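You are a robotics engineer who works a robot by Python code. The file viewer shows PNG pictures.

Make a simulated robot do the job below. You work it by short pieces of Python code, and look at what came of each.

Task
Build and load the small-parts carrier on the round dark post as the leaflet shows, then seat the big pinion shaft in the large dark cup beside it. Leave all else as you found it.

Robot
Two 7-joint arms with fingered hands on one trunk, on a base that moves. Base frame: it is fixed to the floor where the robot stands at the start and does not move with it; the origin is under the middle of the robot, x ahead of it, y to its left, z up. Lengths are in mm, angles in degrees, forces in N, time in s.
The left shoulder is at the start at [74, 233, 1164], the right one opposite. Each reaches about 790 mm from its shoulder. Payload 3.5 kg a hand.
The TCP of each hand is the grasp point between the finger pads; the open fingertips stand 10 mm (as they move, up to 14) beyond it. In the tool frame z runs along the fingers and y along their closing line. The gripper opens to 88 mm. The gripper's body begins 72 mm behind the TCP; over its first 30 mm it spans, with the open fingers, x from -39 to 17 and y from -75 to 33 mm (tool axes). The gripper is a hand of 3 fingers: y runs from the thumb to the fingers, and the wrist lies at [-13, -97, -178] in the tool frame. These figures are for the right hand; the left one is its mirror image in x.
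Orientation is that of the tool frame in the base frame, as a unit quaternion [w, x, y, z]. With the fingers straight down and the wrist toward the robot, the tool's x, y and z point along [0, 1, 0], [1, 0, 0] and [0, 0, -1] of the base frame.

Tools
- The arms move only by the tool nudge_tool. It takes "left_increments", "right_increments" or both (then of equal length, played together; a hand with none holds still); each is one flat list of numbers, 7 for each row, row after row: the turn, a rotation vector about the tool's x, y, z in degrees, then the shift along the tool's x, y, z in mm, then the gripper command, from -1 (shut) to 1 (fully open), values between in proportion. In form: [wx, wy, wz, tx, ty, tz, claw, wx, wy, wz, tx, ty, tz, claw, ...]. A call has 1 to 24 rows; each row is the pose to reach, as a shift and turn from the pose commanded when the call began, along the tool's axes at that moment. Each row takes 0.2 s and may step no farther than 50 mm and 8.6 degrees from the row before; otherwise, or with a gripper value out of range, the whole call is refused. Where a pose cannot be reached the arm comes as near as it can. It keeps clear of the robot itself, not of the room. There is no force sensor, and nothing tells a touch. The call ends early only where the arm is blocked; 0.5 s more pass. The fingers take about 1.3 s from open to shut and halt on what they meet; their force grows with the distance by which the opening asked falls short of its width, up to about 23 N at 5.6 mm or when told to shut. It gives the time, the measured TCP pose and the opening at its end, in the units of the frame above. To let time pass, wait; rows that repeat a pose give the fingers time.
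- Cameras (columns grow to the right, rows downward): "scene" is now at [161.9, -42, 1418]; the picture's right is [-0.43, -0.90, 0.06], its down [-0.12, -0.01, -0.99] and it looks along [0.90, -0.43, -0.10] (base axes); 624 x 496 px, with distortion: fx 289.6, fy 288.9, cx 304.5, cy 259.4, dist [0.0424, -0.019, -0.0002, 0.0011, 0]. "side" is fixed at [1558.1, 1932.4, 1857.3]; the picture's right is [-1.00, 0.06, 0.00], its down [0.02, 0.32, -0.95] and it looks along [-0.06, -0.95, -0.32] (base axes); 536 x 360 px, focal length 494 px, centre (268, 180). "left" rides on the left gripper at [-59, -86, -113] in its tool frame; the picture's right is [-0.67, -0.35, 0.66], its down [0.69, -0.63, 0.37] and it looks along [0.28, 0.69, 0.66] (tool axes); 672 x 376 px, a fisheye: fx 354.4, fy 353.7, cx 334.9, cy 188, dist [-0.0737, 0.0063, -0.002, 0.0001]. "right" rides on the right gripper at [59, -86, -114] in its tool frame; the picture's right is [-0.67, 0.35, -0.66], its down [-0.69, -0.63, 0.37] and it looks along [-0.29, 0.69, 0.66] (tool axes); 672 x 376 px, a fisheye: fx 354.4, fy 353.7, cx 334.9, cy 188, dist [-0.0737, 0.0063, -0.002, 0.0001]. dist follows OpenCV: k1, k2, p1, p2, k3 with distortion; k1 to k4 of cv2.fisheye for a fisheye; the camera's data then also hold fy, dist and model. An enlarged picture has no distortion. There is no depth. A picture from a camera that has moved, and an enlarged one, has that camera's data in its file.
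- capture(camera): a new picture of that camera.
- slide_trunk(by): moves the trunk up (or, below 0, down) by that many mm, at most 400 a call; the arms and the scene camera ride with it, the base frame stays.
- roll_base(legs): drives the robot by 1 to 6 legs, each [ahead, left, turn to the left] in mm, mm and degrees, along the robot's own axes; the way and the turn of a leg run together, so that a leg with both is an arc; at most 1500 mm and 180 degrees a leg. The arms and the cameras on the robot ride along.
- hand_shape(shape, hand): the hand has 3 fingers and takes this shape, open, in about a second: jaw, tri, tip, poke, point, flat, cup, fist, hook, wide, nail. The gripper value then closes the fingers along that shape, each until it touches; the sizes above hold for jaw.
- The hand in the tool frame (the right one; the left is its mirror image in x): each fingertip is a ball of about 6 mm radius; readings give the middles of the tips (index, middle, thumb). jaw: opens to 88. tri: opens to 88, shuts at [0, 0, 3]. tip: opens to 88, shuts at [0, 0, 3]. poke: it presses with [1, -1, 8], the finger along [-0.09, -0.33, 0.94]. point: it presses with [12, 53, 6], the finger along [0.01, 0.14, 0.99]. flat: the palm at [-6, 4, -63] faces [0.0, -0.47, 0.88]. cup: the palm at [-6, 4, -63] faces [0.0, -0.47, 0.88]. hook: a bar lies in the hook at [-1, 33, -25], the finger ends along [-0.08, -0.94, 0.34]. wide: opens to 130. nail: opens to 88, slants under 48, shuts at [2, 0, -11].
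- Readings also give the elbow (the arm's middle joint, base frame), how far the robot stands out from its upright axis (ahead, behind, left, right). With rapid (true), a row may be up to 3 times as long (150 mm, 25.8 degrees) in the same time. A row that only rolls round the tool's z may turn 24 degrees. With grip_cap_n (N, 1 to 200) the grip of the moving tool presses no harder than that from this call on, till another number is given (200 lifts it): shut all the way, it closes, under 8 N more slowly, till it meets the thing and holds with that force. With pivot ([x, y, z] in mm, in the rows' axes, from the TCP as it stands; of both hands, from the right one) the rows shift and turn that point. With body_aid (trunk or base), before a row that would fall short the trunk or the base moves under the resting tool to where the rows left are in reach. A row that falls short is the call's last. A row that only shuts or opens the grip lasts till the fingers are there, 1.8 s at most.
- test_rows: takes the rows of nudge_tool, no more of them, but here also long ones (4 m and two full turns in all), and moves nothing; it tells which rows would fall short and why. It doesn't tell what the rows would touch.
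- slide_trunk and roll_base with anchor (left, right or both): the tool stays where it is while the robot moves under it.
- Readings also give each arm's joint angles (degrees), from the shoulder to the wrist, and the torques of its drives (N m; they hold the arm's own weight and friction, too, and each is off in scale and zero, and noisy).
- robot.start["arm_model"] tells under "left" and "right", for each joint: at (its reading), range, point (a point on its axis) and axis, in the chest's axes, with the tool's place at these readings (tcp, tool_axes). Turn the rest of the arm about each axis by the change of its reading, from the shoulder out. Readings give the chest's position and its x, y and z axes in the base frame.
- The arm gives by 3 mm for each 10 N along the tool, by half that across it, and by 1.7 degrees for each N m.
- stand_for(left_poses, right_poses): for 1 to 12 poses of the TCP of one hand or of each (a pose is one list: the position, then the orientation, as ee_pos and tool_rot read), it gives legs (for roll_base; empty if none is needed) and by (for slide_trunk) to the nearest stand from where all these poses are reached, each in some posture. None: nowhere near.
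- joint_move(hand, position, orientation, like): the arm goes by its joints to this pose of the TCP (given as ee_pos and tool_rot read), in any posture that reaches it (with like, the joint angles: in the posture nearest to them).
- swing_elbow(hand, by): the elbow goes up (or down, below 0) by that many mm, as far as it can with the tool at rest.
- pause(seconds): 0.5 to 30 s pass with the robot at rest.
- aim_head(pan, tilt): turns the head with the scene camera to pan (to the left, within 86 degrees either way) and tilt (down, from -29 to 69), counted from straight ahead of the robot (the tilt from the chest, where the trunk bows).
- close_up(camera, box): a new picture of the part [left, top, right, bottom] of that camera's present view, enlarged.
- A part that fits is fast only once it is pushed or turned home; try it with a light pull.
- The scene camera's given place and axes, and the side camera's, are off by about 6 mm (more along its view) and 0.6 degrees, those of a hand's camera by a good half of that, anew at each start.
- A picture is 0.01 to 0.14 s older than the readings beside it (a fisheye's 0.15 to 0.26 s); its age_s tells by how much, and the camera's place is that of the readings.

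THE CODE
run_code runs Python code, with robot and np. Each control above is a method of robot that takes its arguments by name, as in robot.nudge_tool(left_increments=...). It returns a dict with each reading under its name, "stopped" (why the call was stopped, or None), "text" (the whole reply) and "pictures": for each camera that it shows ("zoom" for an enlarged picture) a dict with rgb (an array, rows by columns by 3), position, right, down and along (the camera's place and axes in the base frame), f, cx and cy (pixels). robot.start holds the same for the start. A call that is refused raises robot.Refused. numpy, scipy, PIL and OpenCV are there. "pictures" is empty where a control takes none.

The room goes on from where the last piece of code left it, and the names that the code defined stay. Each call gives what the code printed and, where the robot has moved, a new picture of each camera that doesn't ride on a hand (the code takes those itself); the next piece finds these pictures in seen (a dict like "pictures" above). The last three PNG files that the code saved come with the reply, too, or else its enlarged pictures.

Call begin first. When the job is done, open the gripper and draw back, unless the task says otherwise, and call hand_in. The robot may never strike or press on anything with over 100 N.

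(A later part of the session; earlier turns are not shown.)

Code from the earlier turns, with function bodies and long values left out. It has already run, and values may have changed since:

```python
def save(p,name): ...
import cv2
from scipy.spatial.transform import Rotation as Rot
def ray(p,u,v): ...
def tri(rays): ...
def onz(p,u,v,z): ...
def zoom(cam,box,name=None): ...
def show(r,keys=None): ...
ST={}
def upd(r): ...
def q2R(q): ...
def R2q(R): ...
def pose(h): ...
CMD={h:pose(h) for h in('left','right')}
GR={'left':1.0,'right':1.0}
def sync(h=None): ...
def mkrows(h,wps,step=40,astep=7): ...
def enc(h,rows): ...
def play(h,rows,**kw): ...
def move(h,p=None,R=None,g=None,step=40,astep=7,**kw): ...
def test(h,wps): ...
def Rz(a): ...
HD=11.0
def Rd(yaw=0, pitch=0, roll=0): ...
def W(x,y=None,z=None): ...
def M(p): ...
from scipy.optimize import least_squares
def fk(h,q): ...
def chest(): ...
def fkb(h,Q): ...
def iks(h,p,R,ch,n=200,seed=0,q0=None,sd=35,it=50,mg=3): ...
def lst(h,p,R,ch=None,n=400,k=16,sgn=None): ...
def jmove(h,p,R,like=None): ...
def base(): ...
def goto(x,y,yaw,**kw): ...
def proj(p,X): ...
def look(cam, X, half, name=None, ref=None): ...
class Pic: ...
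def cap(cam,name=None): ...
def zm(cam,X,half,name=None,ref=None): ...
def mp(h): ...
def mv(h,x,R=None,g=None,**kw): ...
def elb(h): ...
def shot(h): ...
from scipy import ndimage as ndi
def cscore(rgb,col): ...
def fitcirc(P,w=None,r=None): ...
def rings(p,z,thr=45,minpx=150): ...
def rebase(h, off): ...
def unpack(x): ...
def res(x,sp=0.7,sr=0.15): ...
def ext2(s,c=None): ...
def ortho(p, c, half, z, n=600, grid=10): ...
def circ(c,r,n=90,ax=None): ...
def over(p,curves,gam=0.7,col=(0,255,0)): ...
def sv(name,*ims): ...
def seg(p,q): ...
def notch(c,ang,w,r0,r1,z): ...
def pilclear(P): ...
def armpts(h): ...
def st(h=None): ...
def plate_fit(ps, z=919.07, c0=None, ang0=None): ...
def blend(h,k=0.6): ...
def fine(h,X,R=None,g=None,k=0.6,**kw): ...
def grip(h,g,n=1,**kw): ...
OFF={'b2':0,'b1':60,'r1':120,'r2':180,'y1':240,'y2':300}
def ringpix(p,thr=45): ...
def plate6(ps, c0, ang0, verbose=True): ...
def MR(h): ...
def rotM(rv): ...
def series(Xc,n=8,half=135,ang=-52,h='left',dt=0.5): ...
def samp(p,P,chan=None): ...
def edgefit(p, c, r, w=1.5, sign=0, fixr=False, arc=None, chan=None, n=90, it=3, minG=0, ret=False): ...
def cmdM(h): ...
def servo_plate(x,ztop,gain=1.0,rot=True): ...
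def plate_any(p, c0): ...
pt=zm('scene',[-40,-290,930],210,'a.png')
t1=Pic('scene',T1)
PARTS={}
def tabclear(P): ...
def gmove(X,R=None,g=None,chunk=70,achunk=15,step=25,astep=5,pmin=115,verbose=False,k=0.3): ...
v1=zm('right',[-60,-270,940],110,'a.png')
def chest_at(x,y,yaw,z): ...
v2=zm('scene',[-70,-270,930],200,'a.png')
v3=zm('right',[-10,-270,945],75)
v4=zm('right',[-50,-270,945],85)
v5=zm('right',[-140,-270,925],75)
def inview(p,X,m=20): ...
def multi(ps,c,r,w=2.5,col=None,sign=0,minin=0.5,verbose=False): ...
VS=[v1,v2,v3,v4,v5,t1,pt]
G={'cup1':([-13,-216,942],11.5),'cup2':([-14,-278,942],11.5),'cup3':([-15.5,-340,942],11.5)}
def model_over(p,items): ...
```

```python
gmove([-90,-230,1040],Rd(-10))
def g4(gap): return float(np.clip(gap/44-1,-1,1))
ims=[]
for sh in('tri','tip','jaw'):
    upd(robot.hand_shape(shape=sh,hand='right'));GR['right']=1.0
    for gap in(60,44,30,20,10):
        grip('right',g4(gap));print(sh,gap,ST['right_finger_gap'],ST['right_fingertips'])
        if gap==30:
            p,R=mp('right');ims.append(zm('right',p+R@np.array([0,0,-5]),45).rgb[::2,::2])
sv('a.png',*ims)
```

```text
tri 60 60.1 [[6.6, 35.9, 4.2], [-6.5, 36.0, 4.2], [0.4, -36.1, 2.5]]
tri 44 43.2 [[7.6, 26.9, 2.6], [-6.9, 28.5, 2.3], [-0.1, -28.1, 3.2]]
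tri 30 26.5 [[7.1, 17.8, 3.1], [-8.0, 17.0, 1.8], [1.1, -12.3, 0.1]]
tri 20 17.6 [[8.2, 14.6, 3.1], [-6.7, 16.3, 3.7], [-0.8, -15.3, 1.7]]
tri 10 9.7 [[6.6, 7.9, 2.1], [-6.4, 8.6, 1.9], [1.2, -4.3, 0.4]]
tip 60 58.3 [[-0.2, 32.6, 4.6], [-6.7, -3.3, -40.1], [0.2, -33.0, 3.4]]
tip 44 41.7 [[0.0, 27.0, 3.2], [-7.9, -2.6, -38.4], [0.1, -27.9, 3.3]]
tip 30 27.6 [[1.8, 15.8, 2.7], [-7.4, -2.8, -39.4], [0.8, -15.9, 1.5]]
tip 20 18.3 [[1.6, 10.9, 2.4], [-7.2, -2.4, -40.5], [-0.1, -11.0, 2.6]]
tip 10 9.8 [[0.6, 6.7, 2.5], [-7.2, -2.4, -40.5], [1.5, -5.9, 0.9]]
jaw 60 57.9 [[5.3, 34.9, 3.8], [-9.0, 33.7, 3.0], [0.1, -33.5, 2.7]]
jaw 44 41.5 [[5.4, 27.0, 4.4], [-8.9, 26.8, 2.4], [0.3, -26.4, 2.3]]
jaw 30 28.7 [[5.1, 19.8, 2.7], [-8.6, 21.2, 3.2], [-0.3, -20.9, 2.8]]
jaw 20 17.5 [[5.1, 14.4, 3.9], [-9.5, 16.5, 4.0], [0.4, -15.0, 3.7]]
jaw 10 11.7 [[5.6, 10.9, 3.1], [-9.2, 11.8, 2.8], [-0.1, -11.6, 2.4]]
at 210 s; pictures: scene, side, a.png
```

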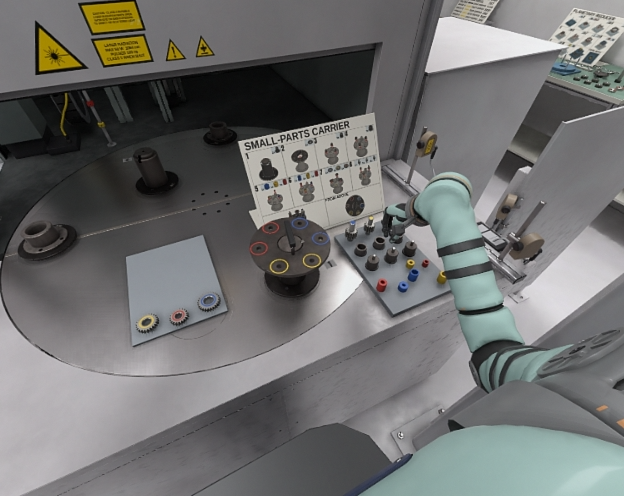

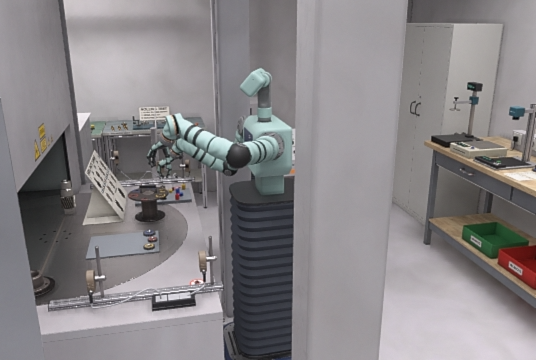

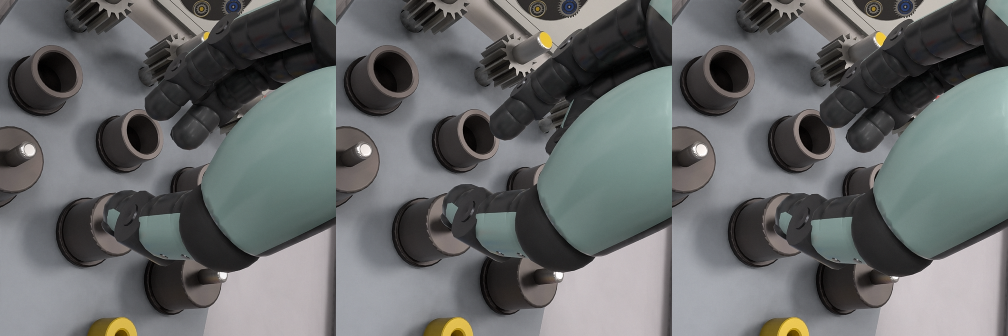

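```python
def axR(x): return Rot.from_rotvec(np.radians([x[3],x[4],0])).as_matrix()
def hand_caps(p,h='right'):
    s=p.st;t=M(s[h+'_ee_pos']);R=Rz(-HD)@q2R(s[h+'_tool_rot']);ft=np.array(s[h+'_fingertips']);m=1 if h=='right' else -1
    caps=[]
    for i in (0,1):
        a_=ft[i];b_=a_+np.array([0,11,-25]);c_=a_+np.array([-2*m,12,-60]);caps+=[(a_,b_,7.5),(b_,c_,10)]
    a_=ft[2];b_=a_+np.array([0,-17,-28]);c_=np.array([-5*m,-40,-75]);caps+=[(a_,b_,9.5),(b_,c_,17)]
    return [(t+R@a_,t+R@b_,r) for a_,b_,r in caps]
def seg_ray_block(P,o,caps):
    d=o-P;L=np.linalg.norm(d,axis=1);d=d/L[:,None];blk=np.zeros(len(P),bool)
    for a_,b_,r in caps:
        for t in np.linspace(0,1,7):
            q=a_+(b_-a_)*t-P;al=np.clip((q*d).sum(1),0,L)
            blk|=np.linalg.norm(q-d*al[:,None],axis=1)<r
    return blk
def model_pts(md,x,p,caps=(),dens=1.0):
    R=axR(x);o=p.ext()[0];ol=R.T@(o-x[:3]);Ps=[];Ts=[];ids=[]
    for k,(r,h) in enumerate(md['circ']):
        n=int(max(24,r*6*dens));A=np.arange(n)*2*np.pi/n
        Ps.append(np.c_[r*np.cos(A),r*np.sin(A),np.full(n,h)]);Ts.append(np.c_[-np.sin(A),np.cos(A),0*A]);ids+=[k]*n
    D_=np.hypot(ol[0],ol[1]);a0=np.arctan2(ol[1],ol[0])
    for k,(r,h0,h1) in enumerate(md['side']):
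        if D_<r*1.5: continue
        for sg in(1,-1):
            A=a0+sg*np.arccos(r/D_);n=int(max(6,(h1-h0)*1.2*dens));hh=np.linspace(h0+.5,h1-.5,n)
            Ps.append(np.c_[np.full(n,r*np.cos(A)),np.full(n,r*np.sin(A)),hh]);Ts.append(np.tile([0,0,1.],(n,1)));ids+=[100+k]*n
    P=np.concatenate(Ps);T=np.concatenate(Ts);ids=np.array(ids)
    d=ol-P;d/=np.linalg.norm(d,axis=1)[:,None];S=P[:,None]+d[:,None]*np.r_[np.arange(0.5,6,0.5),np.arange(6,70,1.)][None,:,None]
    rr=np.hypot(S[...,0],S[...,1]);hh=S[...,2];ins=np.zeros(rr.shape,bool)
    for r,h0,h1 in md['solid']: ins|=(rr<r-0.12)&(hh>h0+0.05)&(hh<h1-0.05)
    for r,h0,h1 in md.get('bore',[]): ins&=~((rr<r+0.12)&(hh>h0)&(hh<h1+0.1))
    vis=~ins.any(1);Pw=P@R.T+x[:3]
    if len(caps): vis&=~seg_ray_block(Pw,o,caps)
    uv=p.proj(Pw);H,Wd=p.rgb.shape[:2];vis&=(uv[:,0]>6)&(uv[:,0]<Wd-7)&(uv[:,1]>6)&(uv[:,1]<H-7)
    return P[vis],T[vis],ids[vis]
def feat(p):
    if not hasattr(p,'_f'): p._f=(255*(p.rgb.astype(np.float32)/255)**0.6).astype(np.float32);p._g={}
    return p._f
def grads(p,sg):
    f=feat(p);sg=round(float(sg),1)
    if sg not in p._g:
        b=cv2.GaussianBlur(f,(0,0),sg);p._g[sg]=(cv2.Sobel(b,cv2.CV_32F,1,0)/8*sg,cv2.Sobel(b,cv2.CV_32F,0,1)/8*sg)
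    return p._g[sg]
def bil(img,uv):
    sh=uv.shape[:-1];u=uv.reshape(-1,2).astype(np.float32);n=len(u);pad=(-n)%1000
    u=np.r_[u,np.zeros((pad,2),np.float32)].reshape(-1,1000,2)
    return cv2.remap(img,u[...,0],u[...,1],cv2.INTER_LINEAR).reshape(-1,img.shape[2])[:n].reshape(sh+(img.shape[2],))
def normals(p,Pw,Tw):
    uv=p.proj(Pw);t=p.proj(Pw+0.05*Tw)-uv;t/=np.linalg.norm(t,axis=-1,keepdims=True)+1e-12
    return uv,np.stack([-t[...,1],t[...,0]],-1)
def escore(p,uv,nn,sg):
    gx,gy=grads(p,sg);g=np.linalg.norm(bil(gx,uv)*nn[...,:1]+bil(gy,uv)*nn[...,1:],axis=-1)
    t=np.linalg.norm(bil(gx,uv)*nn[...,1:]-bil(gy,uv)*nn[...,:1],axis=-1)
    return np.maximum(g-t,0)
def fitpart(md,ps,x0,sig=(2,2,1,2,2),prior=None,hands=('right',),coarse=True,verbose=True,extra=(),seed=0):
    x0=np.r_[x0,0,0][:5].astype(float) if len(x0)==3 else np.array(x0,float);x=x0.copy();sig=np.array(sig,float);prior=sig if prior is None else np.array(prior,float)
    caps=[[c for h in hands for c in hand_caps(p,h)]+list(extra) for p in ps];rng=np.random.default_rng(seed)
    ppm=[p.f/np.linalg.norm(x[:3]-p.o0) for p in ps]
    if coarse:
        cov=np.diag(sig**2)
        for it,smm in enumerate([0.7,0.6,0.45,0.35,0.25,0.2,0.15]):
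            N_=900 if it<2 else 400;Xs=rng.multivariate_normal(x,cov,N_);Xs[0]=x
            Rs=Rot.from_rotvec(np.radians(np.c_[Xs[:,3:5],np.zeros(N_)])).as_matrix();sc=np.zeros(N_)
            for p,cp_,k in zip(ps,caps,ppm):
                P,T,_=model_pts(md,x,p,cp_,0.5)
                if len(P)==0: continue
                Pw=np.einsum('nij,mj->nmi',Rs,P)+Xs[:,None,:3];uv=p.proj(Pw);_,nn=normals(p,P@axR(x).T+x[:3],T@axR(x).T)
                g=escore(p,uv,nn[None],max(0.9,smm*k));sc+=(g/(g+4)).sum(1)*min(1,k/6)**0.5
            sc-=0.5*(((Xs-x0)/prior)**2).sum(1)*0.5
            el=Xs[np.argsort(-sc)[:N_//(18 if it<2 else 14)]];x=el[:max(3,len(el)//3)].mean(0);cov=np.cov(el.T)*1.1+np.diag((sig*0.02)**2)
    for it,wmm in enumerate([0.6,0.4,0.3,0.25] if coarse else [1.0,0.6,0.4,0.3,0.25]):
        obs=[]
        for p,cp_,k in zip(ps,caps,ppm):
            P,T,ids=model_pts(md,x,p,cp_)
            if len(P)==0: continue
            uv,nn=normals(p,P@axR(x).T+x[:3],T@axR(x).T);w=max(1.5,wmm*k);t=np.linspace(-w,w,25)
            g=escore(p,uv[:,None]+nn[:,None]*t[None,:,None],nn[:,None],max(0.9,0.1*k));j=g.argmax(1);gm=g.max(1);ok=(j>0)&(j<24)&(gm>1.0)
            obs.append((p,P[ok],uv[ok]+nn[ok]*t[j[ok],None],nn[ok],np.sqrt(gm[ok]/(gm[ok]+5))/max(0.7,0.09*k)/2.5,k,ids[ok],len(P)))
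        def f(x): return np.concatenate([((p.proj(P@axR(x).T+x[:3])-q)*nn).sum(1)*w for p,P,q,nn,w,k,_,_ in obs]+[(x-x0)/prior*0.7])
        s=least_squares(f,x,loss='soft_l1',f_scale=0.5);x=s.x
    try: sd=np.sqrt(np.diag(np.linalg.inv(s.jac.T@s.jac)))
    except Exception: sd=np.full(5,9.)
    q=[(len(o[1]),o[7],round(float(np.median(abs(((o[0].proj(o[1]@axR(x).T+x[:3])-o[2])*o[3]).sum(1)))/o[5]),3) if len(o[1]) else None) for o in obs]
    fitpart.obs=obs;fitpart.sd=sd;fitpart.q=q
    if verbose: print('fit',x,'sd',sd,q)
    return x
def draw(md,x,p,hands=('right',),gam=0.55,extra=()):
    P,T,_=model_pts(md,x,p,[c for h in hands for c in hand_caps(p,h)]+list(extra),1.3);return over(p,[P@axR(x).T+x[:3]],gam)
# reference point: centre of the top face of the body
MD={}
MD['ph']=dict(circ=[(15,-0.3),(17,-27),(17,-29.7),(2.6,16)],side=[(15,-27,-0.3),(3.8,0,14.8)],solid=[(15,-27,0),(17,-30,-27),(3.8,0,15)])
MD['cup']=dict(circ=[(15,-0.1),(12.05,0),(17,-21.3),(17,-24)],side=[(15,-21.3,0)],solid=[(15,-21.3,0),(17,-24.3,-21.3)],bore=[(12,-20,0)])
gmove([-100,-215,1000],Rd(-30),g=g4(48));upd(robot.hand_shape(shape='tri',hand='right'));GR['right']=1.0;grip('right',g4(48));upd(robot.pause(seconds=.5))
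w1=zm('right',[-72,-214.5,940],32);w2=zm('right',[-15,-216,932],32)
sv('a.png',draw(MD['ph'],np.array([-72,-214.5,949,0,0]),w1),draw(MD['cup'],np.array([-15,-216,943.3,0,0]),w2))
sv('b.png',over(w1,[],0.5),over(w2,[],0.5))
```

```text
at 215 s; pictures: scene, side, a.png, b.png
```

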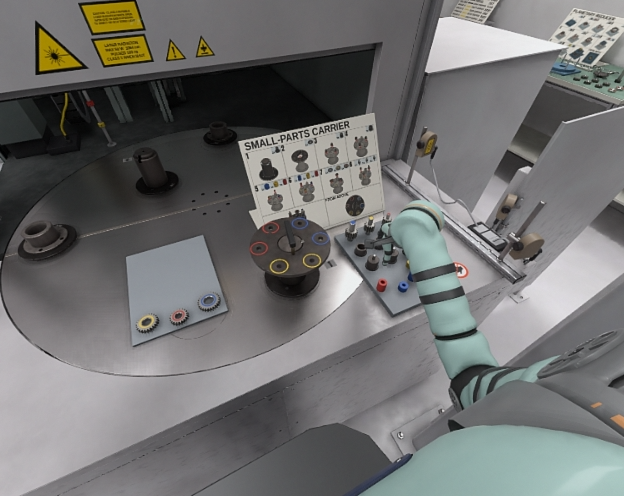

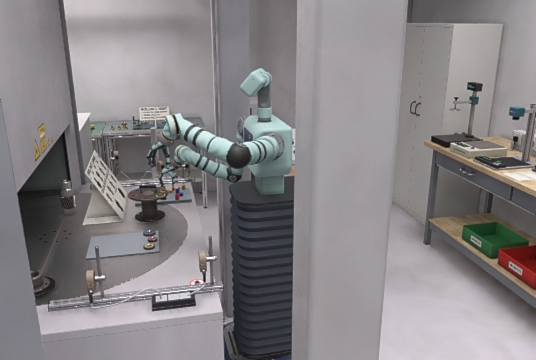

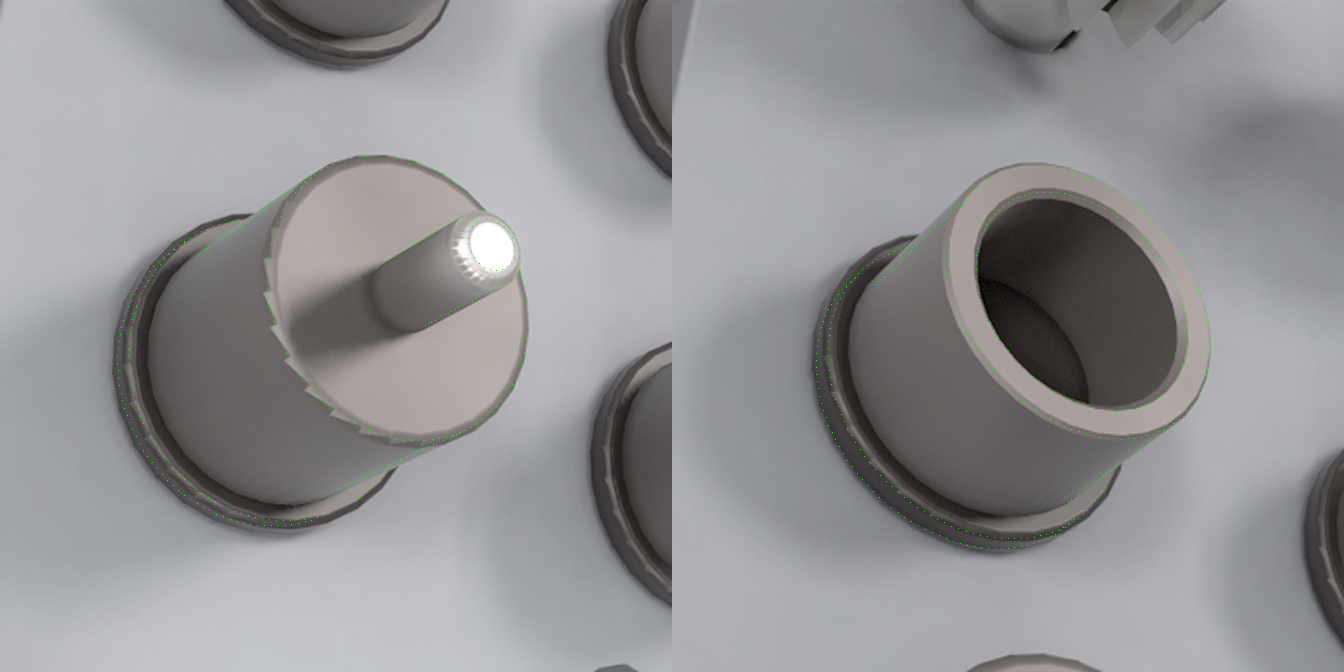

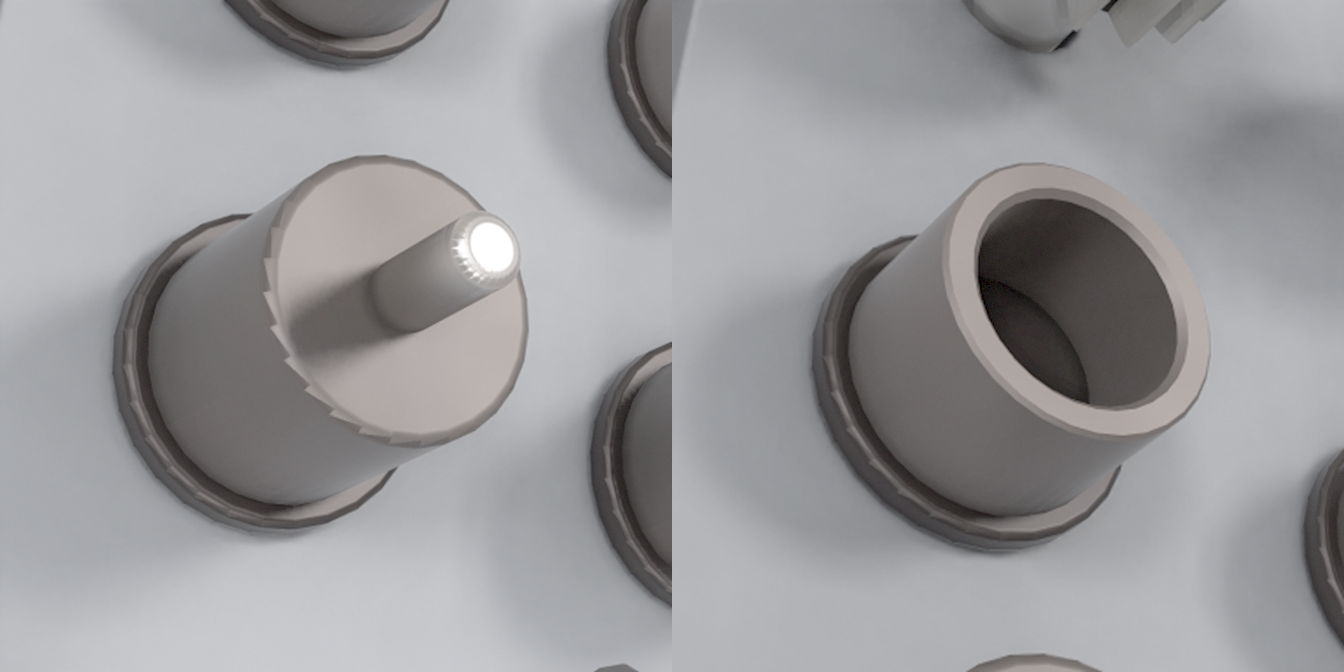

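```python
def scan(md,views,r_rng,h_rng,step=0.1,top=4):
    # edge score of a trial circle (r,h) over views [(pic,pose)]
    rs=np.arange(r_rng[0],r_rng[1]+1e-6,step);hs=np.arange(h_rng[0],h_rng[1]+1e-6,step);S=np.zeros((len(rs),len(hs)))
    for p,x in views:
        m=dict(md);m['circ']=[(r_rng[1],np.mean(h_rng))] if r_rng[1]>0 else [];m['side']=[]
        P,T,_=model_pts(m,x,p,hand_caps(p) if p.cam=='right' else ());U=P.copy();U[:,2]=0;U/=np.linalg.norm(U,axis=1)[:,None]
        if len(P)==0: continue
        _,nn=normals(p,P@axR(x).T+x[:3],T@axR(x).T)
        Q=rs[:,None,None,None]*U[None,None]+hs[None,:,None,None]*np.array([0,0,1.]);g=escore(p,p.proj(Q@axR(x).T+x[:3]),nn[None,None],0.9)
        S+=(g/(g+6)).mean(2)/len(views)
    pk=np.argwhere((S==ndi.maximum_filter(S,5)));pk=sorted(pk,key=lambda k:-S[k[0],k[1]])[:top]
    return [(round(rs[i],1),round(hs[j],1),round(S[i,j],2)) for i,j in pk]
m0=dict(MD['ph']);m0['circ']=[(15,-0.5),(2.6,16)]
vw=[]
for p,c in[(w1,[-72,-214.5,949]),(v3,[-74,-276,949]),(v4,[-72,-214.5,949]),(v4,[-74,-276,949]),(v1,[-74,-276,949]),(v5,[-72,-214.5,949])]:
    vw.append((p,fitpart(m0,[p],c,sig=(1,1,1,.01,.01))))
print(scan(MD['ph'],vw,(16.5,18.5),(-32,-26),top=5));print(scan(MD['ph'],vw,(13.5,15.5),(-1.5,1)));print(scan(MD['ph'],vw,(2,4.2),(14,17)));print(scan(MD['ph'],vw,(14.5,15.5),(-29,-25)))
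m0=dict(MD['cup']);m0['circ']=[(15,-0.1),(12.05,0)]
vc=[]
for p,c in[(w2,[-15,-216,943.3]),(v3,[-15,-216,943.3]),(v3,[-16,-277,943.3]),(v4,[-15,-216,943.3]),(v4,[-16,-277,943.3]),(v1,[-16,-277,943.3])]:
    vc.append((p,fitpart(m0,[p],c,sig=(1,1,1,.01,.01))))
print(scan(MD['cup'],vc,(16.5,18.5),(-26,-20),top=5));print(scan(MD['cup'],vc,(14,15.5),(-1.5,1)));print(scan(MD['cup'],vc,(10.5,12.6),(-2.5,1)))
```

```text
fit [ -73.81 -212.46  952.72    0.     -0.  ] sd [0.15 0.19 0.35 0.01 0.01] [(133, 175, 0.059)]
fit [ -74.84 -275.64  952.31    0.      0.  ] sd [0.07 0.28 0.65 0.01 0.01] [(165, 212, 0.146)]
fit [ -73.01 -214.31  955.01    0.      0.  ] sd [0.42 0.08 0.75 0.01 0.01] [(143, 176, 0.107)]
fit [ -74.33 -274.93  953.42    0.     -0.  ] sd [0.46 0.34 0.84 0.01 0.01] [(139, 176, 0.107)]
fit [ -73.94 -274.29  951.07    0.     -0.  ] sd [0.48 0.86 1.5  0.01 0.01] [(137, 177, 0.183)]
fit [ -72.93 -214.31  954.98    0.      0.  ] sd [0.49 0.1  0.86 0.01 0.01] [(144, 176, 0.14)]
[(np.float64(17.8), np.float64(-27.9), np.float64(0.77)), (np.float64(17.5), np.float64(-26.1), np.float64(0.63)), (np.float64(16.9), np.float64(-27.3), np.float64(0.47)), (np.float64(16.7), np.float64(-26.4), np.float64(0.46)), (np.float64(16.6), np.float64(-26.0), np.float64(0.45))]
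[(np.float64(14.9), np.float64(-0.3), np.float64(0.65)), (np.float64(14.4), np.float64(-0.9), np.float64(0.61)), (np.float64(13.9), np.float64(0.1), np.float64(0.6)), (np.float64(14.2), np.float64(0.6), np.float64(0.58))]
[(np.float64(3.2), np.float64(14.5), np.float64(0.73)), (np.float64(2.4), np.float64(15.6), np.float64(0.67)), (np.float64(3.9), np.float64(14.6), np.float64(0.56))]
[(np.float64(15.2), np.float64(-25.1), np.float64(0.56)), (np.float64(15.0), np.float64(-26.5), np.float64(0.49)), (np.float64(14.8), np.float64(-28.4), np.float64(0.45)), (np.float64(15.4), np.float64(-27.8), np.float64(0.44))]
fit [ -17.04 -214.23  946.3     0.      0.  ] sd [0.26 0.19 0.32 0.01 0.01] [(166, 212, 0.063)]
fit [ -15.57 -216.48  944.68    0.     -0.  ] sd [0.25 0.08 0.66 0.01 0.01] [(193, 212, 0.151)]
fit [ -16.53 -278.63  942.05    0.     -0.  ] sd [0.3  0.34 0.86 0.01 0.01] [(181, 212, 0.193)]
fit [ -15.47 -215.95  947.17   -0.      0.  ] sd [0.68 0.1  0.77 0.01 0.01] [(176, 212, 0.2)]
fit [ -16.35 -277.07  946.35    0.      0.  ] sd [0.7  0.35 0.81 0.01 0.01] [(183, 212, 0.157)]
fit [ -15.44 -277.19  943.      0.     -0.  ] sd [0.55 0.59 1.03 0.01 0.01] [(181, 212, 0.233)]
[(np.float64(18.0), np.float64(-22.0), np.float64(0.74)), (np.float64(17.7), np.float64(-20.3), np.float64(0.58)), (np.float64(16.7), np.float64(-20.0), np.float64(0.44))]
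[(np.float64(15.0), np.float64(-0.4), np.float64(0.63)), (np.float64(14.8), np.float64(0.1), np.float64(0.62))]
[(np.float64(10.5), np.float64(-2.5), np.float64(0.0)), (np.float64(10.5), np.float64(-2.4), np.float64(0.0)), (np.float64(10.5), np.float64(-2.3), np.float64(0.0)), (np.float64(10.5), np.float64(-2.2), np.float64(0.0))]
at 215 s; pictures: none, as the robot has not moved
```

```python
def scan(md,views,r_rng,h_rng,step=0.1,top=4,vis=None):
    rs=np.arange(r_rng[0],r_rng[1]+1e-6,step);hs=np.arange(h_rng[0],h_rng[1]+1e-6,step);S=np.zeros((len(rs),len(hs)))
    for p,x in views:
        m=dict(md);m['circ']=[vis or (r_rng[1],np.mean(h_rng))];m['side']=[]
        P,T,_=model_pts(m,x,p,hand_caps(p) if p.cam=='right' else ());U=P.copy();U[:,2]=0
        if len(P)==0: continue
        U/=np.linalg.norm(U,axis=1)[:,None];_,nn=normals(p,P@axR(x).T+x[:3],T@axR(x).T)
        Q=rs[:,None,None,None]*U[None,None]+hs[None,:,None,None]*np.array([0,0,1.]);g=escore(p,p.proj(Q@axR(x).T+x[:3]),nn[None,None],0.9)
        S+=(g/(g+6)).mean(2)/len(views)
    pk=np.argwhere((S==ndi.maximum_filter(S,5)));pk=sorted(pk,key=lambda k:-S[k[0],k[1]])[:top]
    return [(round(float(rs[i]),1),round(float(hs[j]),1),round(float(S[i,j]),2)) for i,j in pk]
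def scanside(md,views,r_rng,h0,h1):
    rs=np.arange(r_rng[0],r_rng[1],0.05);S=np.zeros(len(rs))
    for p,x in views:
        for i,r in enumerate(rs):
            m=dict(circ=[],side=[(r,h0,h1)],solid=[]);P,T,_=model_pts(m,x,p)
            if len(P)==0: continue
            uv,nn=normals(p,P@axR(x).T+x[:3],T@axR(x).T);g=escore(p,uv,nn,0.9);S[i]+=g.mean()
    return round(float(rs[S.argmax()]),2)
for rep in range(2):
    if rep==0: m0=dict(MD['cup']);m0['circ']=[(12.05,0)];m0['side']=[(15.3,-21,0)]
    vc=[(p,fitpart(m0,[p],c,sig=(1,1,.01,.01,.01),verbose=False)) for p,c in[(w2,[-15,-216,943.6]),(v3,[-15,-216,943.6]),(v3,[-16,-277,943.6]),(v4,[-15,-216,943.6]),(v4,[-16,-277,943.6]),(v1,[-16,-277,943.6])]]
    rs_=scanside(m0,vc,(14.5,16),-18,-2);print('cup side',rs_)
    print(scan(MD['cup'],vc,(16.5,19),(-26,-19),top=5));print(scan(MD['cup'],vc,(14,16),(-1.5,1)));print(scan(MD['cup'],vc,(10.5,12.6),(-2.5,1),vis=(12,0)))
    m0['side']=[(rs_,-21,0)]
print([x[:2] for p,x in vc])
for rep in range(2):
    if rep==0: m0=dict(MD['ph']);m0['circ']=[(2.6,16)];m0['side']=[(15.3,-26,0),(3.9,2,14)]
    vw=[(p,fitpart(m0,[p],c,sig=(1,1,.01,.01,.01),verbose=False)) for p,c in[(w1,[-72,-214.5,949.2]),(v3,[-74,-276,949.2]),(v4,[-72,-214.5,949.2]),(v4,[-74,-276,949.2]),(v1,[-74,-276,949.2]),(v5,[-72,-214.5,949.2])]]
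    rs_=scanside(m0,vw,(14.5,16),-22,-2);rp_=scanside(m0,vw,(3.3,4.5),3,13);print('ph side',rs_,rp_)
    print(scan(MD['ph'],vw,(16.5,19),(-32,-25),top=5));print(scan(MD['ph'],vw,(14,16),(-2,1.5)));print(scan(MD['ph'],vw,(2,4.2),(13,17)))
    m0['side']=[(rs_,-26,0),(rp_,2,14)]
print([x[:2] for p,x in vw])
```

```text
cup side 15.35
[(18.0, -22.6, 0.68), (18.0, -22.0, 0.68), (17.9, -20.7, 0.68), (17.5, -19.0, 0.56), (16.9, -19.7, 0.46)]
[(15.2, 0.6, 0.54), (14.7, -0.1, 0.53), (15.4, -0.4, 0.42)]
[(12.1, 0.2, 0.73), (11.5, -0.6, 0.67)]
cup side 15.35
[(18.0, -22.0, 0.68), (18.0, -22.6, 0.68), (17.9, -20.7, 0.68), (17.5, -19.0, 0.56), (16.9, -19.7, 0.47)]
[(15.2, 0.6, 0.54), (14.7, -0.1, 0.53), (15.4, -0.4, 0.42)]
[(12.1, 0.1, 0.73), (11.5, -0.6, 0.67)]
[array([ -14.9 , -215.78]), array([ -15.33, -216.69]), array([ -17.05, -278.12]), array([ -13.8, -216.2]), array([ -15.36, -277.61]), array([ -15.68, -277.  ])]
ph side 15.3 3.95
[(17.9, -26.2, 0.71), (16.9, -25.9, 0.46), (16.8, -25.0, 0.45)]
[(14.5, 0.9, 0.61), (15.1, 1.5, 0.6), (15.2, 0.0, 0.52)]
[(3.0, 16.5, 0.66), (3.1, 16.1, 0.65), (2.2, 17.0, 0.53)]
ph side 15.3 3.95
[(17.9, -26.3, 0.71), (16.9, -25.9, 0.46), (16.8, -25.0, 0.45)]
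[(14.5, 0.9, 0.61), (15.1, 1.5, 0.6), (15.2, -0.1, 0.52)]
[(3.0, 16.5, 0.66), (3.1, 16.0, 0.66), (2.2, 17.0, 0.53)]
[array([ -72.38, -214.25]), array([ -74.68, -275.77]), array([ -70.93, -214.65]), array([ -72.52, -276.19]), array([ -73.38, -275.38]), array([ -70.98, -214.63])]
at 215 s; pictures: none, as the robot has not moved
```

```python
MD['cup']=dict(circ=[(12.1,0),(11.5,-0.8),(15.35,-0.4),(18,-20.9),(18,-22.8)],side=[(15.35,-20.5,-0.5)],solid=[(15.35,-21,0),(18,-23.2,-20.9)],bore=[(11.5,-20,0),(12.1,-0.8,0)],r=15.35,H=23.2)
MD['ph']=dict(circ=[(14.5,0),(15.3,-0.9),(17.9,-27.1),(18,-29),(3.0,15.4)],side=[(15.3,-27,-1),(3.95,0.5,14.4)],solid=[(15.3,-27,-0.9),(14.5,-1,0),(17.9,-29.4,-27.1),(3.95,0,14.5)],r=15.3,H=29.4)
def rel(d,R=None,g=None,h='right',step=5,**kw): return mv(h,cmdM(h)+np.array(d,float),R,g,step=step,**kw)
def tcp(p,h='right'): return M(p.st[h+'_ee_pos']),Rz(-HD)@q2R(p.st[h+'_tool_rot'])
def see_part(md,c,half=30,sig=(2,2,.05,.05,.05),cam='right',hc=-8):
    p=zm(cam,np.array(c[:3])+[0,0,hc],half);x=fitpart(md,[p],c,sig=sig);return x,p
def level(h,R):
    # correct the commanded turn so that the measured one is R
    Rm=pose(h)[1];return Rot.from_rotvec(0.7*Rot.from_matrix(R@Rm.T).as_rotvec()).as_matrix()@CMD[h][1]
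def approach(md,c,yaw,dz,gap,hover=25,yoff=0.6,half=30,pitch=0):
    c=np.array(c,float);R=Rd(yaw,pitch);yv=(Rz(-HD)@Rd(yaw))[:,1]
    gmove(c+[0,0,dz+hover]-yv*yoff,R,g=g4(gap),step=15);fine('right',c+[0,0,dz+hover]-yv*yoff,R);upd(robot.pause(seconds=.5))
    x,p=see_part(md,c,half);d=x[:3]-yv*yoff+[0,0,dz]-tcp(p)[0];print('to go',d)
    rel([d[0],d[1],0]);rel([0,0,d[2]],step=8);upd(robot.pause(seconds=.5))
    for i in range(3):
        x,p=see_part(md,x[:3],half,sig=(1,1,.05,.05,.05));d=x[:3]-yv*yoff+[0,0,dz]-tcp(p)[0];print('to go',d)
        if np.linalg.norm(d[:2])<0.5 and abs(d[2])<1.2: break
        if i<2: rel(d*[1,1,0.7]);upd(robot.pause(seconds=.5))
    st('right');return x,p
x,p=approach(MD['ph'],[-72,-214.5,950.1],-35,-7,44,hover=35)
sv('a.png',draw(MD['ph'],x,p),over(zm('scene',x[:3],60),[],0.6))
```

```text
fit [ -72.67 -213.35  949.91    0.     -0.  ] sd [0.06 0.12 0.21 0.07 0.06] [(247, 310, 0.06)]
to go [ -0.41  -1.2  -34.89]
fit [ -72.6  -214.47  949.8    -0.01    0.05] sd [0.09 0.18 0.23 0.07 0.11] [(188, 301, 0.093)]
to go [ 0.01  2.1  -0.3 ]
fit [ -72.41 -214.55  949.48   -0.03    0.07] sd [0.08 0.16 0.21 0.1  0.12] [(229, 287, 0.066)]
to go [-0.33 -0.73 -1.62]
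fit [ -72.36 -214.8   949.43   -0.      0.04] sd [0.06 0.11 0.13 0.07 0.09] [(191, 307, 0.086)]
to go [ 1.48 -0.3   0.83]
right [ -74.3 -214.2  941.6] err [-1.1 -0.2 -0.3] rerr [0.1 0.  0.2] gap 43.5 elb [-439. -124. 1057.] q [  9.  18.  12.  97.  26. -90.  53.] pil 231
at 222 s; pictures: scene, side, a.png
```

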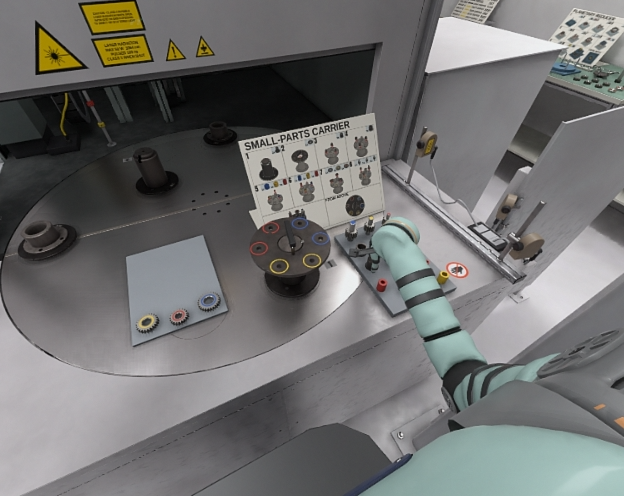

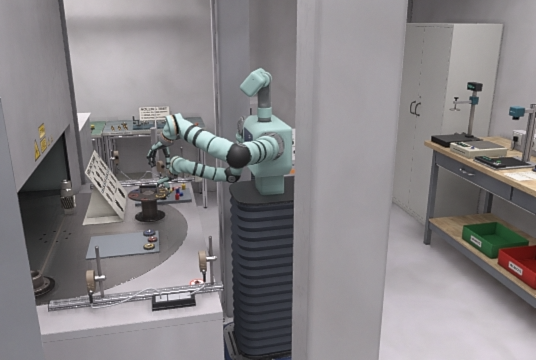

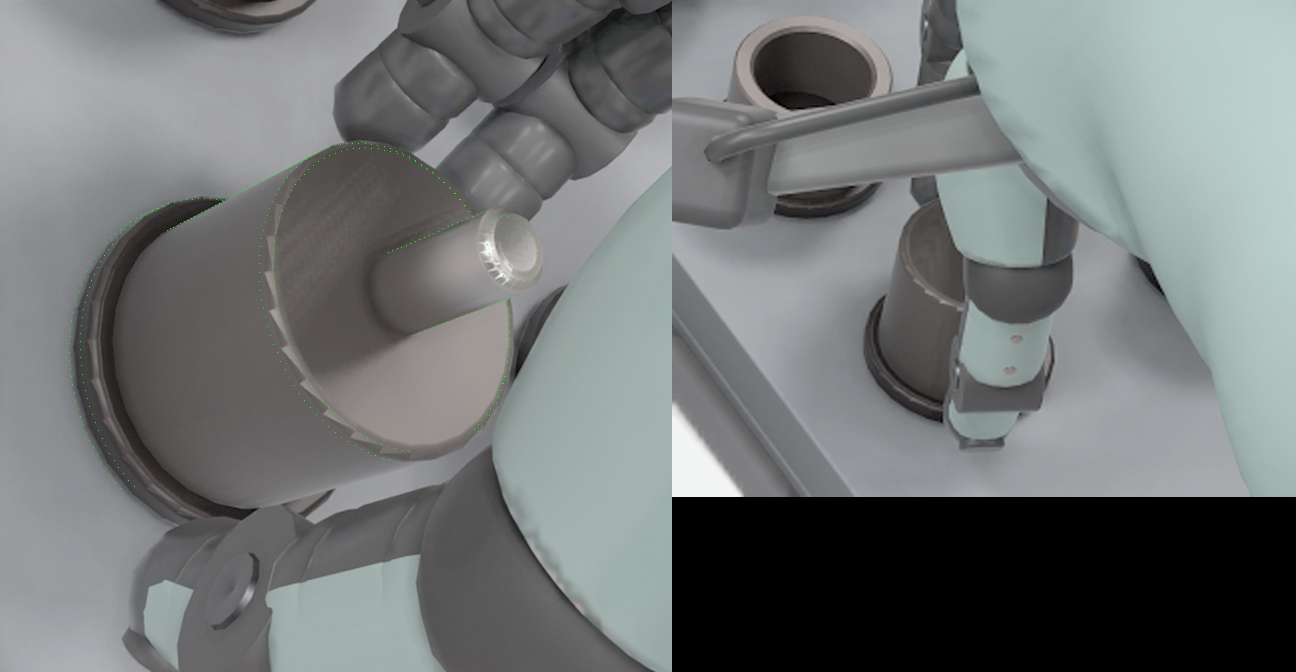

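```python
def close(gap0,gap1,cap=7):
    rows=[(CMD['right'][0],CMD['right'][1],g4(g)) for g in np.linspace(gap0,gap1,5)[1:]]
    play('right',rows,grip_cap_n=cap);grip('right',-1,grip_cap_n=cap);upd(robot.pause(seconds=.5))
    print('gap',ST['right_finger_gap'],ST['right_fingertips'])
def inhand(x,p):
    t,R=tcp(p);return R.T@(x[:3]-t),R.T@axR(x)[:,2]
def predict(ih,h='right'):
    t,R=mp(h);c=t+R@ih[0];a_=R@ih[1]
    return np.r_[c,np.degrees(-np.arcsin(a_[1])),np.degrees(np.arcsin(a_[0]))]
rel([1,0,0.5])
close(44,33)
x1,p1=see_part(MD['ph'],x[:3],30,sig=(1,1,.3,1,1));ih=inhand(x1,p1);print(ih)
rel([0,0,8],step=2);rel([0,0,22],step=6);upd(robot.pause(seconds=.5));print(ST['right_finger_gap'],ST['right_fingertips'])
x2,p2=see_part(MD['ph'],predict(ih),30,sig=(1.5,1.5,.5,3,3));ih=inhand(x2,p2);print(ih)
sv('a.png',draw(MD['ph'],x1,p1),draw(MD['ph'],x2,p2))
sv('b.png',over(zm('scene',x2[:3]-[0,0,25],60),[],0.6))
```

```text
gap 24.5 [[7.2, 18.7, 4.9], [-6.6, 18.6, 3.8], [-0.2, -19.2, 1.6]]
fit [ -72.69 -212.55  950.48   -0.29    0.31] sd [0.1  0.19 0.24 0.23 0.15] [(204, 281, 0.083)]
(array([ 2.85, -0.72, -7.98]), array([ 0.01, -0.  , -1.  ]))
24.2 [[7.2, 18.7, 4.9], [-6.6, 18.6, 3.8], [-0.2, -19.2, 1.6]]
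fit [ -71.71 -214.98  978.53    0.1     0.44] sd [0.1  0.21 0.26 0.22 0.14] [(219, 268, 0.064)]
(array([ 0.16, -0.37, -6.62]), array([ 0.  ,  0.01, -1.  ]))
at 228 s; pictures: scene, side, a.png, b.png
```

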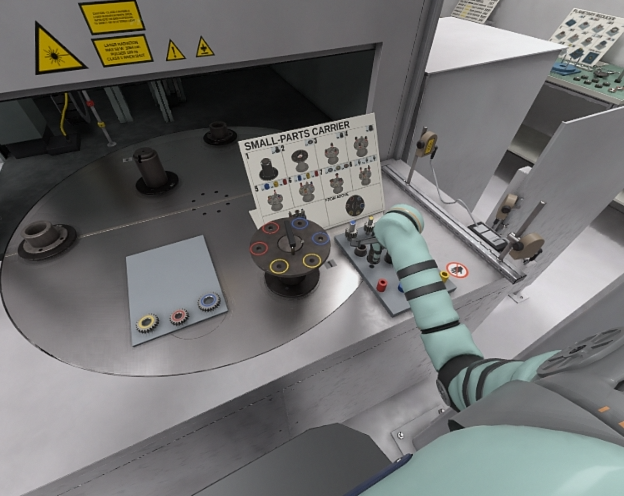

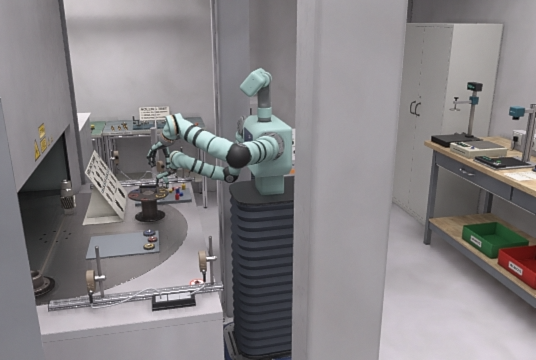

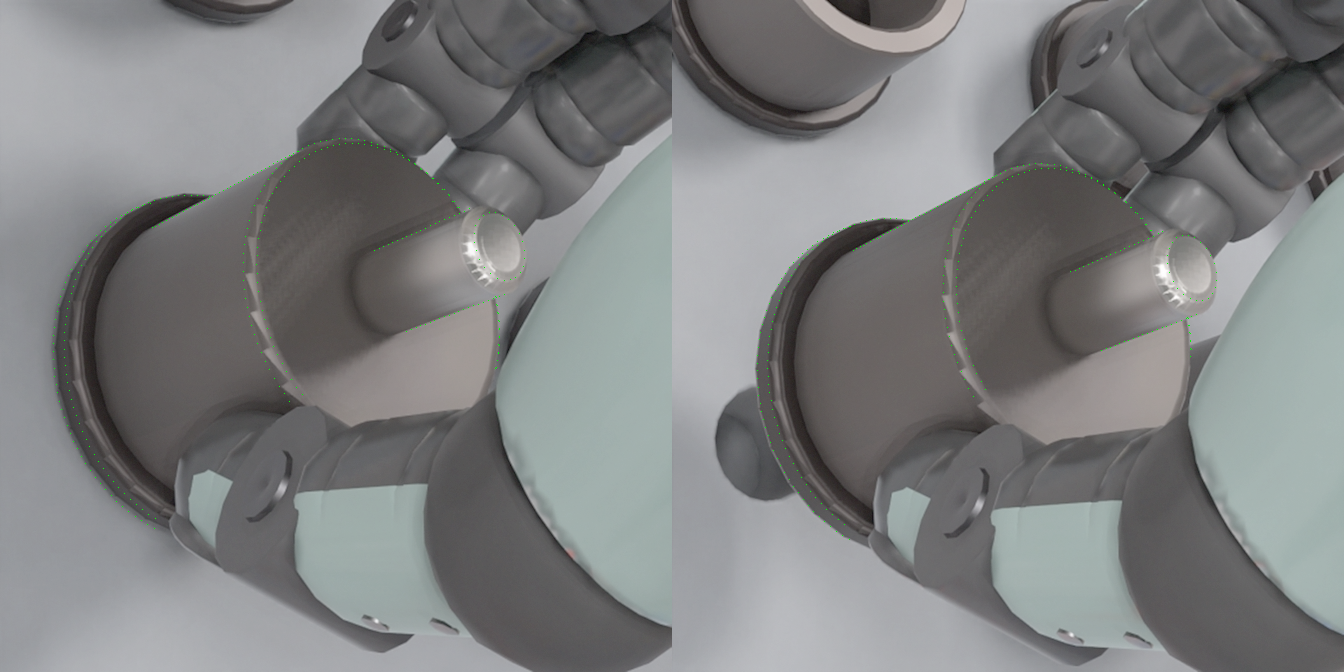

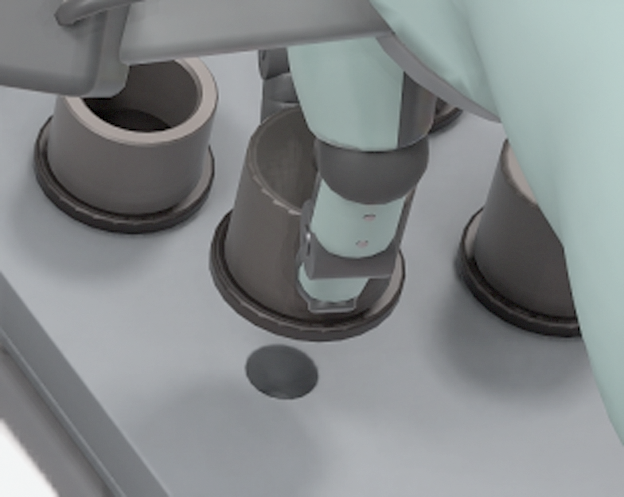

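```python
PL=np.array([4.6,-8.5,1032.7,0,0,-103.2])
def plR(x): return Rot.from_rotvec(np.radians([x[3],x[4],0])).as_matrix()@Rz(x[5])
def hole(x,n): return x[:3]+plR(x)@np.array([75.82*np.cos(np.radians(OFF[n])),75.82*np.sin(np.radians(OFF[n])),0])
def locate(ps,x0=None,tilt=0.1,verbose=True):
    x=(PL if x0 is None else x0).copy();x0=x.copy();A=np.linspace(0,2*np.pi,72,endpoint=False);U=np.c_[np.cos(A),np.sin(A),0*A]
    for p in ps:
        if not hasattr(p,'_cs'): p._cs={c:cscore(p.rgb,c) for c in 'ryb'}
    for it,w in enumerate([4,2,0.8,0.8]):
        obs=[];t=np.arange(-w-2.6,w+2.6,0.1)
        for p in ps:
            for n in OFF:
                c=hole(x,n);Uw=U@plR(x).T;V=samp(p,c+Uw[:,None]*(19.9+t)[None,:,None],p._cs[n[0]])[...,0];ok=~np.isnan(V).any(1);V=np.nan_to_num(V)
                box=ndi.uniform_filter1d(V,12,axis=1);box[:,abs(t)>w]=-99;j=box.argmax(1);pk=box.max(1);ii=np.arange(len(A))
                lo=V[ii,np.clip(j-22,0,len(t)-1)];hi=V[ii,np.clip(j+22,0,len(t)-1)]
                ok&=(pk>35)&(lo<0.3*pk)&(hi<0.3*pk)
                Wt=np.clip(V-0.35*pk[:,None],0,None)*(abs(t[None]-t[j][:,None])<2.2);tc=(Wt*t).sum(1)/(Wt.sum(1)+1e-9)
                wid=((V>0.5*pk[:,None])&(abs(t[None]-t[j][:,None])<2.2)).sum(1)*0.1;ok&=(wid>1.5)&(wid<2.8)
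                if ok.sum()>=5: obs.append((p,n,p.proj(c+Uw[ok]*(19.9+tc[ok])[:,None])))
        D_=[]
        for p,n,uv in obs:
            o,R=p.ext();D_.append((o,np.c_[(uv[:,0]-p.cx)/p.f,(uv[:,1]-p.cy)/p.f,np.ones(len(uv))]@R.T,75.82*np.array([np.cos(np.radians(OFF[n])),np.sin(np.radians(OFF[n]))])))
        if not D_: print('no rings');return None
        def f(x):
            R=plR(x);out=[]
            for o,d,cs in D_:
                ol=R.T@(o-x[:3]);dl=d@R;out.append((np.linalg.norm(ol[:2]+dl[:,:2]*(-ol[2]/dl[:,2])[:,None]-cs,axis=1)-19.88)/0.25)
            return np.concatenate(out+[(x-np.r_[x0[:3],0,0,x0[5]])/np.array([2,2,1.0,tilt,tilt,2])])
        s=least_squares(f,x,loss='soft_l1',f_scale=0.5);x=s.x
    locate.n={}
    for p,n,uv in obs: locate.n[n]=locate.n.get(n,0)+len(uv)
    if verbose: print(ps[0].cam,'plate',x,locate.n,'med %.3f'%(np.median(abs(s.fun))*.25))
    return x
upd(robot.aim_head(pan=-20,tilt=45))
gmove([-72,-214,1130],Rd(-25),step=20)
tg=hole(PL,'r1');print(tg)
gmove([tg[0],tg[1],1130],Rd(0),verbose=True)
gmove([tg[0],tg[1],1085],Rd(0));st('right')
blend('left',1);print(test('left',[(W(20,230,1150),Rd(-80,10)),(W(20,200,1040),Rd(-80,15))]))
```

```text
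[  77.18   13.41 1032.7 ]
[ -35. -157. 1130.] [-330.  -97. 1101.] [  31.   15.   20.  109.   50. -132.   54.] pil 281 tab 175
[   3. -100. 1130.] [-305.  -85. 1117.] [  36.   13.   13.  102.   48. -128.   54.] pil 302 tab 145
[  40.  -43. 1130.] [-284.  -63. 1131.] [  42.   12.    7.   94.   45. -121.   51.] pil 319 tab 124
[  77.   13. 1130.] [-260.  -58. 1158.] [  48.   12.   -1.   82.   45. -111.   49.] pil 325 tab 114
right [  75.6   11.7 1083.8] err [-1.6 -1.7 -1.2] rerr [-0.1 -0.1 -0.1] gap 23.9 elb [-277.  -66. 1139.] q [  44.   13.   -4.   81.   42. -103.   46.] pil 320
every row is in reach
left fingertips at the last pose, as now bent (base frame): [[1994.0, -223.0, 1046.0], [2007.0, -218.0, 1046.0], [1975.0, -159.0, 1029.0]]
at 237 s; pictures: scene, side
```

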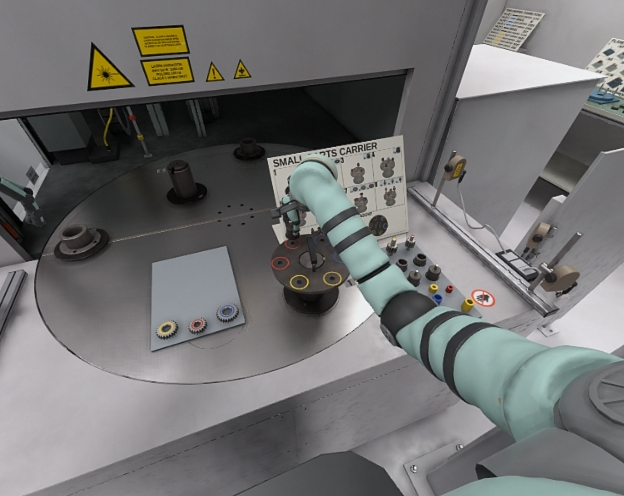

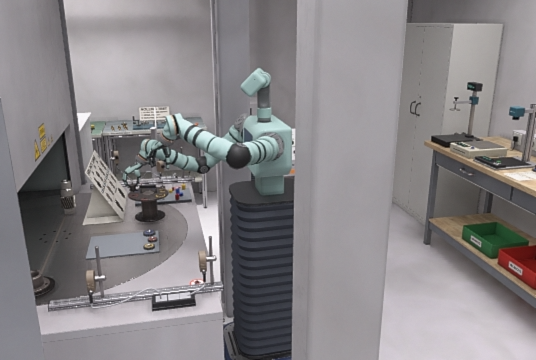

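```python
grip('left',-0.7)
mv('left',[0,300,1180],Rd(-70,20));blend('left',1)
r=mv('left',[45,205,1072],Rd(-80,30));st('left');print('out of reach' in r['text'])
upd(robot.pause(seconds=.5))
xg=predict(ih)
bl=cap('left','c.png')
pw=zm('right',PL[:3]+[20,10,0],95);pn=zm('right',xg[:3]-[0,0,15],38)
lw=zm('left',PL[:3],115);ln=zm('left',xg[:3]-[0,0,20],45)
sw=zm('scene',PL[:3]+[0,0,20],130)
for q in([pw,pn],[lw,ln],[sw]): locate(q)
sv('a.png',over(pw,[]),over(pn,[]));sv('b.png',over(lw,[]),over(ln,[]))
```

```text
left [  44.5  207.3 1069.1] err [-0.5  2.3 -2.9] rerr [0.  0.1 0.3] gap 12.9 elb [-239.  490. 1191.] q [ 54.  20. -35.  53. 124. -66. -53.] 
False
right plate [   4.5    -8.24 1034.58    0.42    0.41 -103.22] {'b2': 6, 'b1': 77, 'r1': 88, 'r2': 72, 'y1': 17} med 0.238
left plate [   5.18  -11.14 1032.43    0.07    0.11 -103.43] {'b2': 6, 'b1': 50, 'r1': 81, 'r2': 27, 'y1': 28, 'y2': 18} med 0.213
scene plate [   4.91   -8.81 1032.13   -0.07    0.06 -103.23] {'b2': 30, 'b1': 68, 'r1': 57, 'r2': 72, 'y1': 72, 'y2': 72} med 0.320
at 243 s; pictures: scene, side, c.png, a.png, b.png
```

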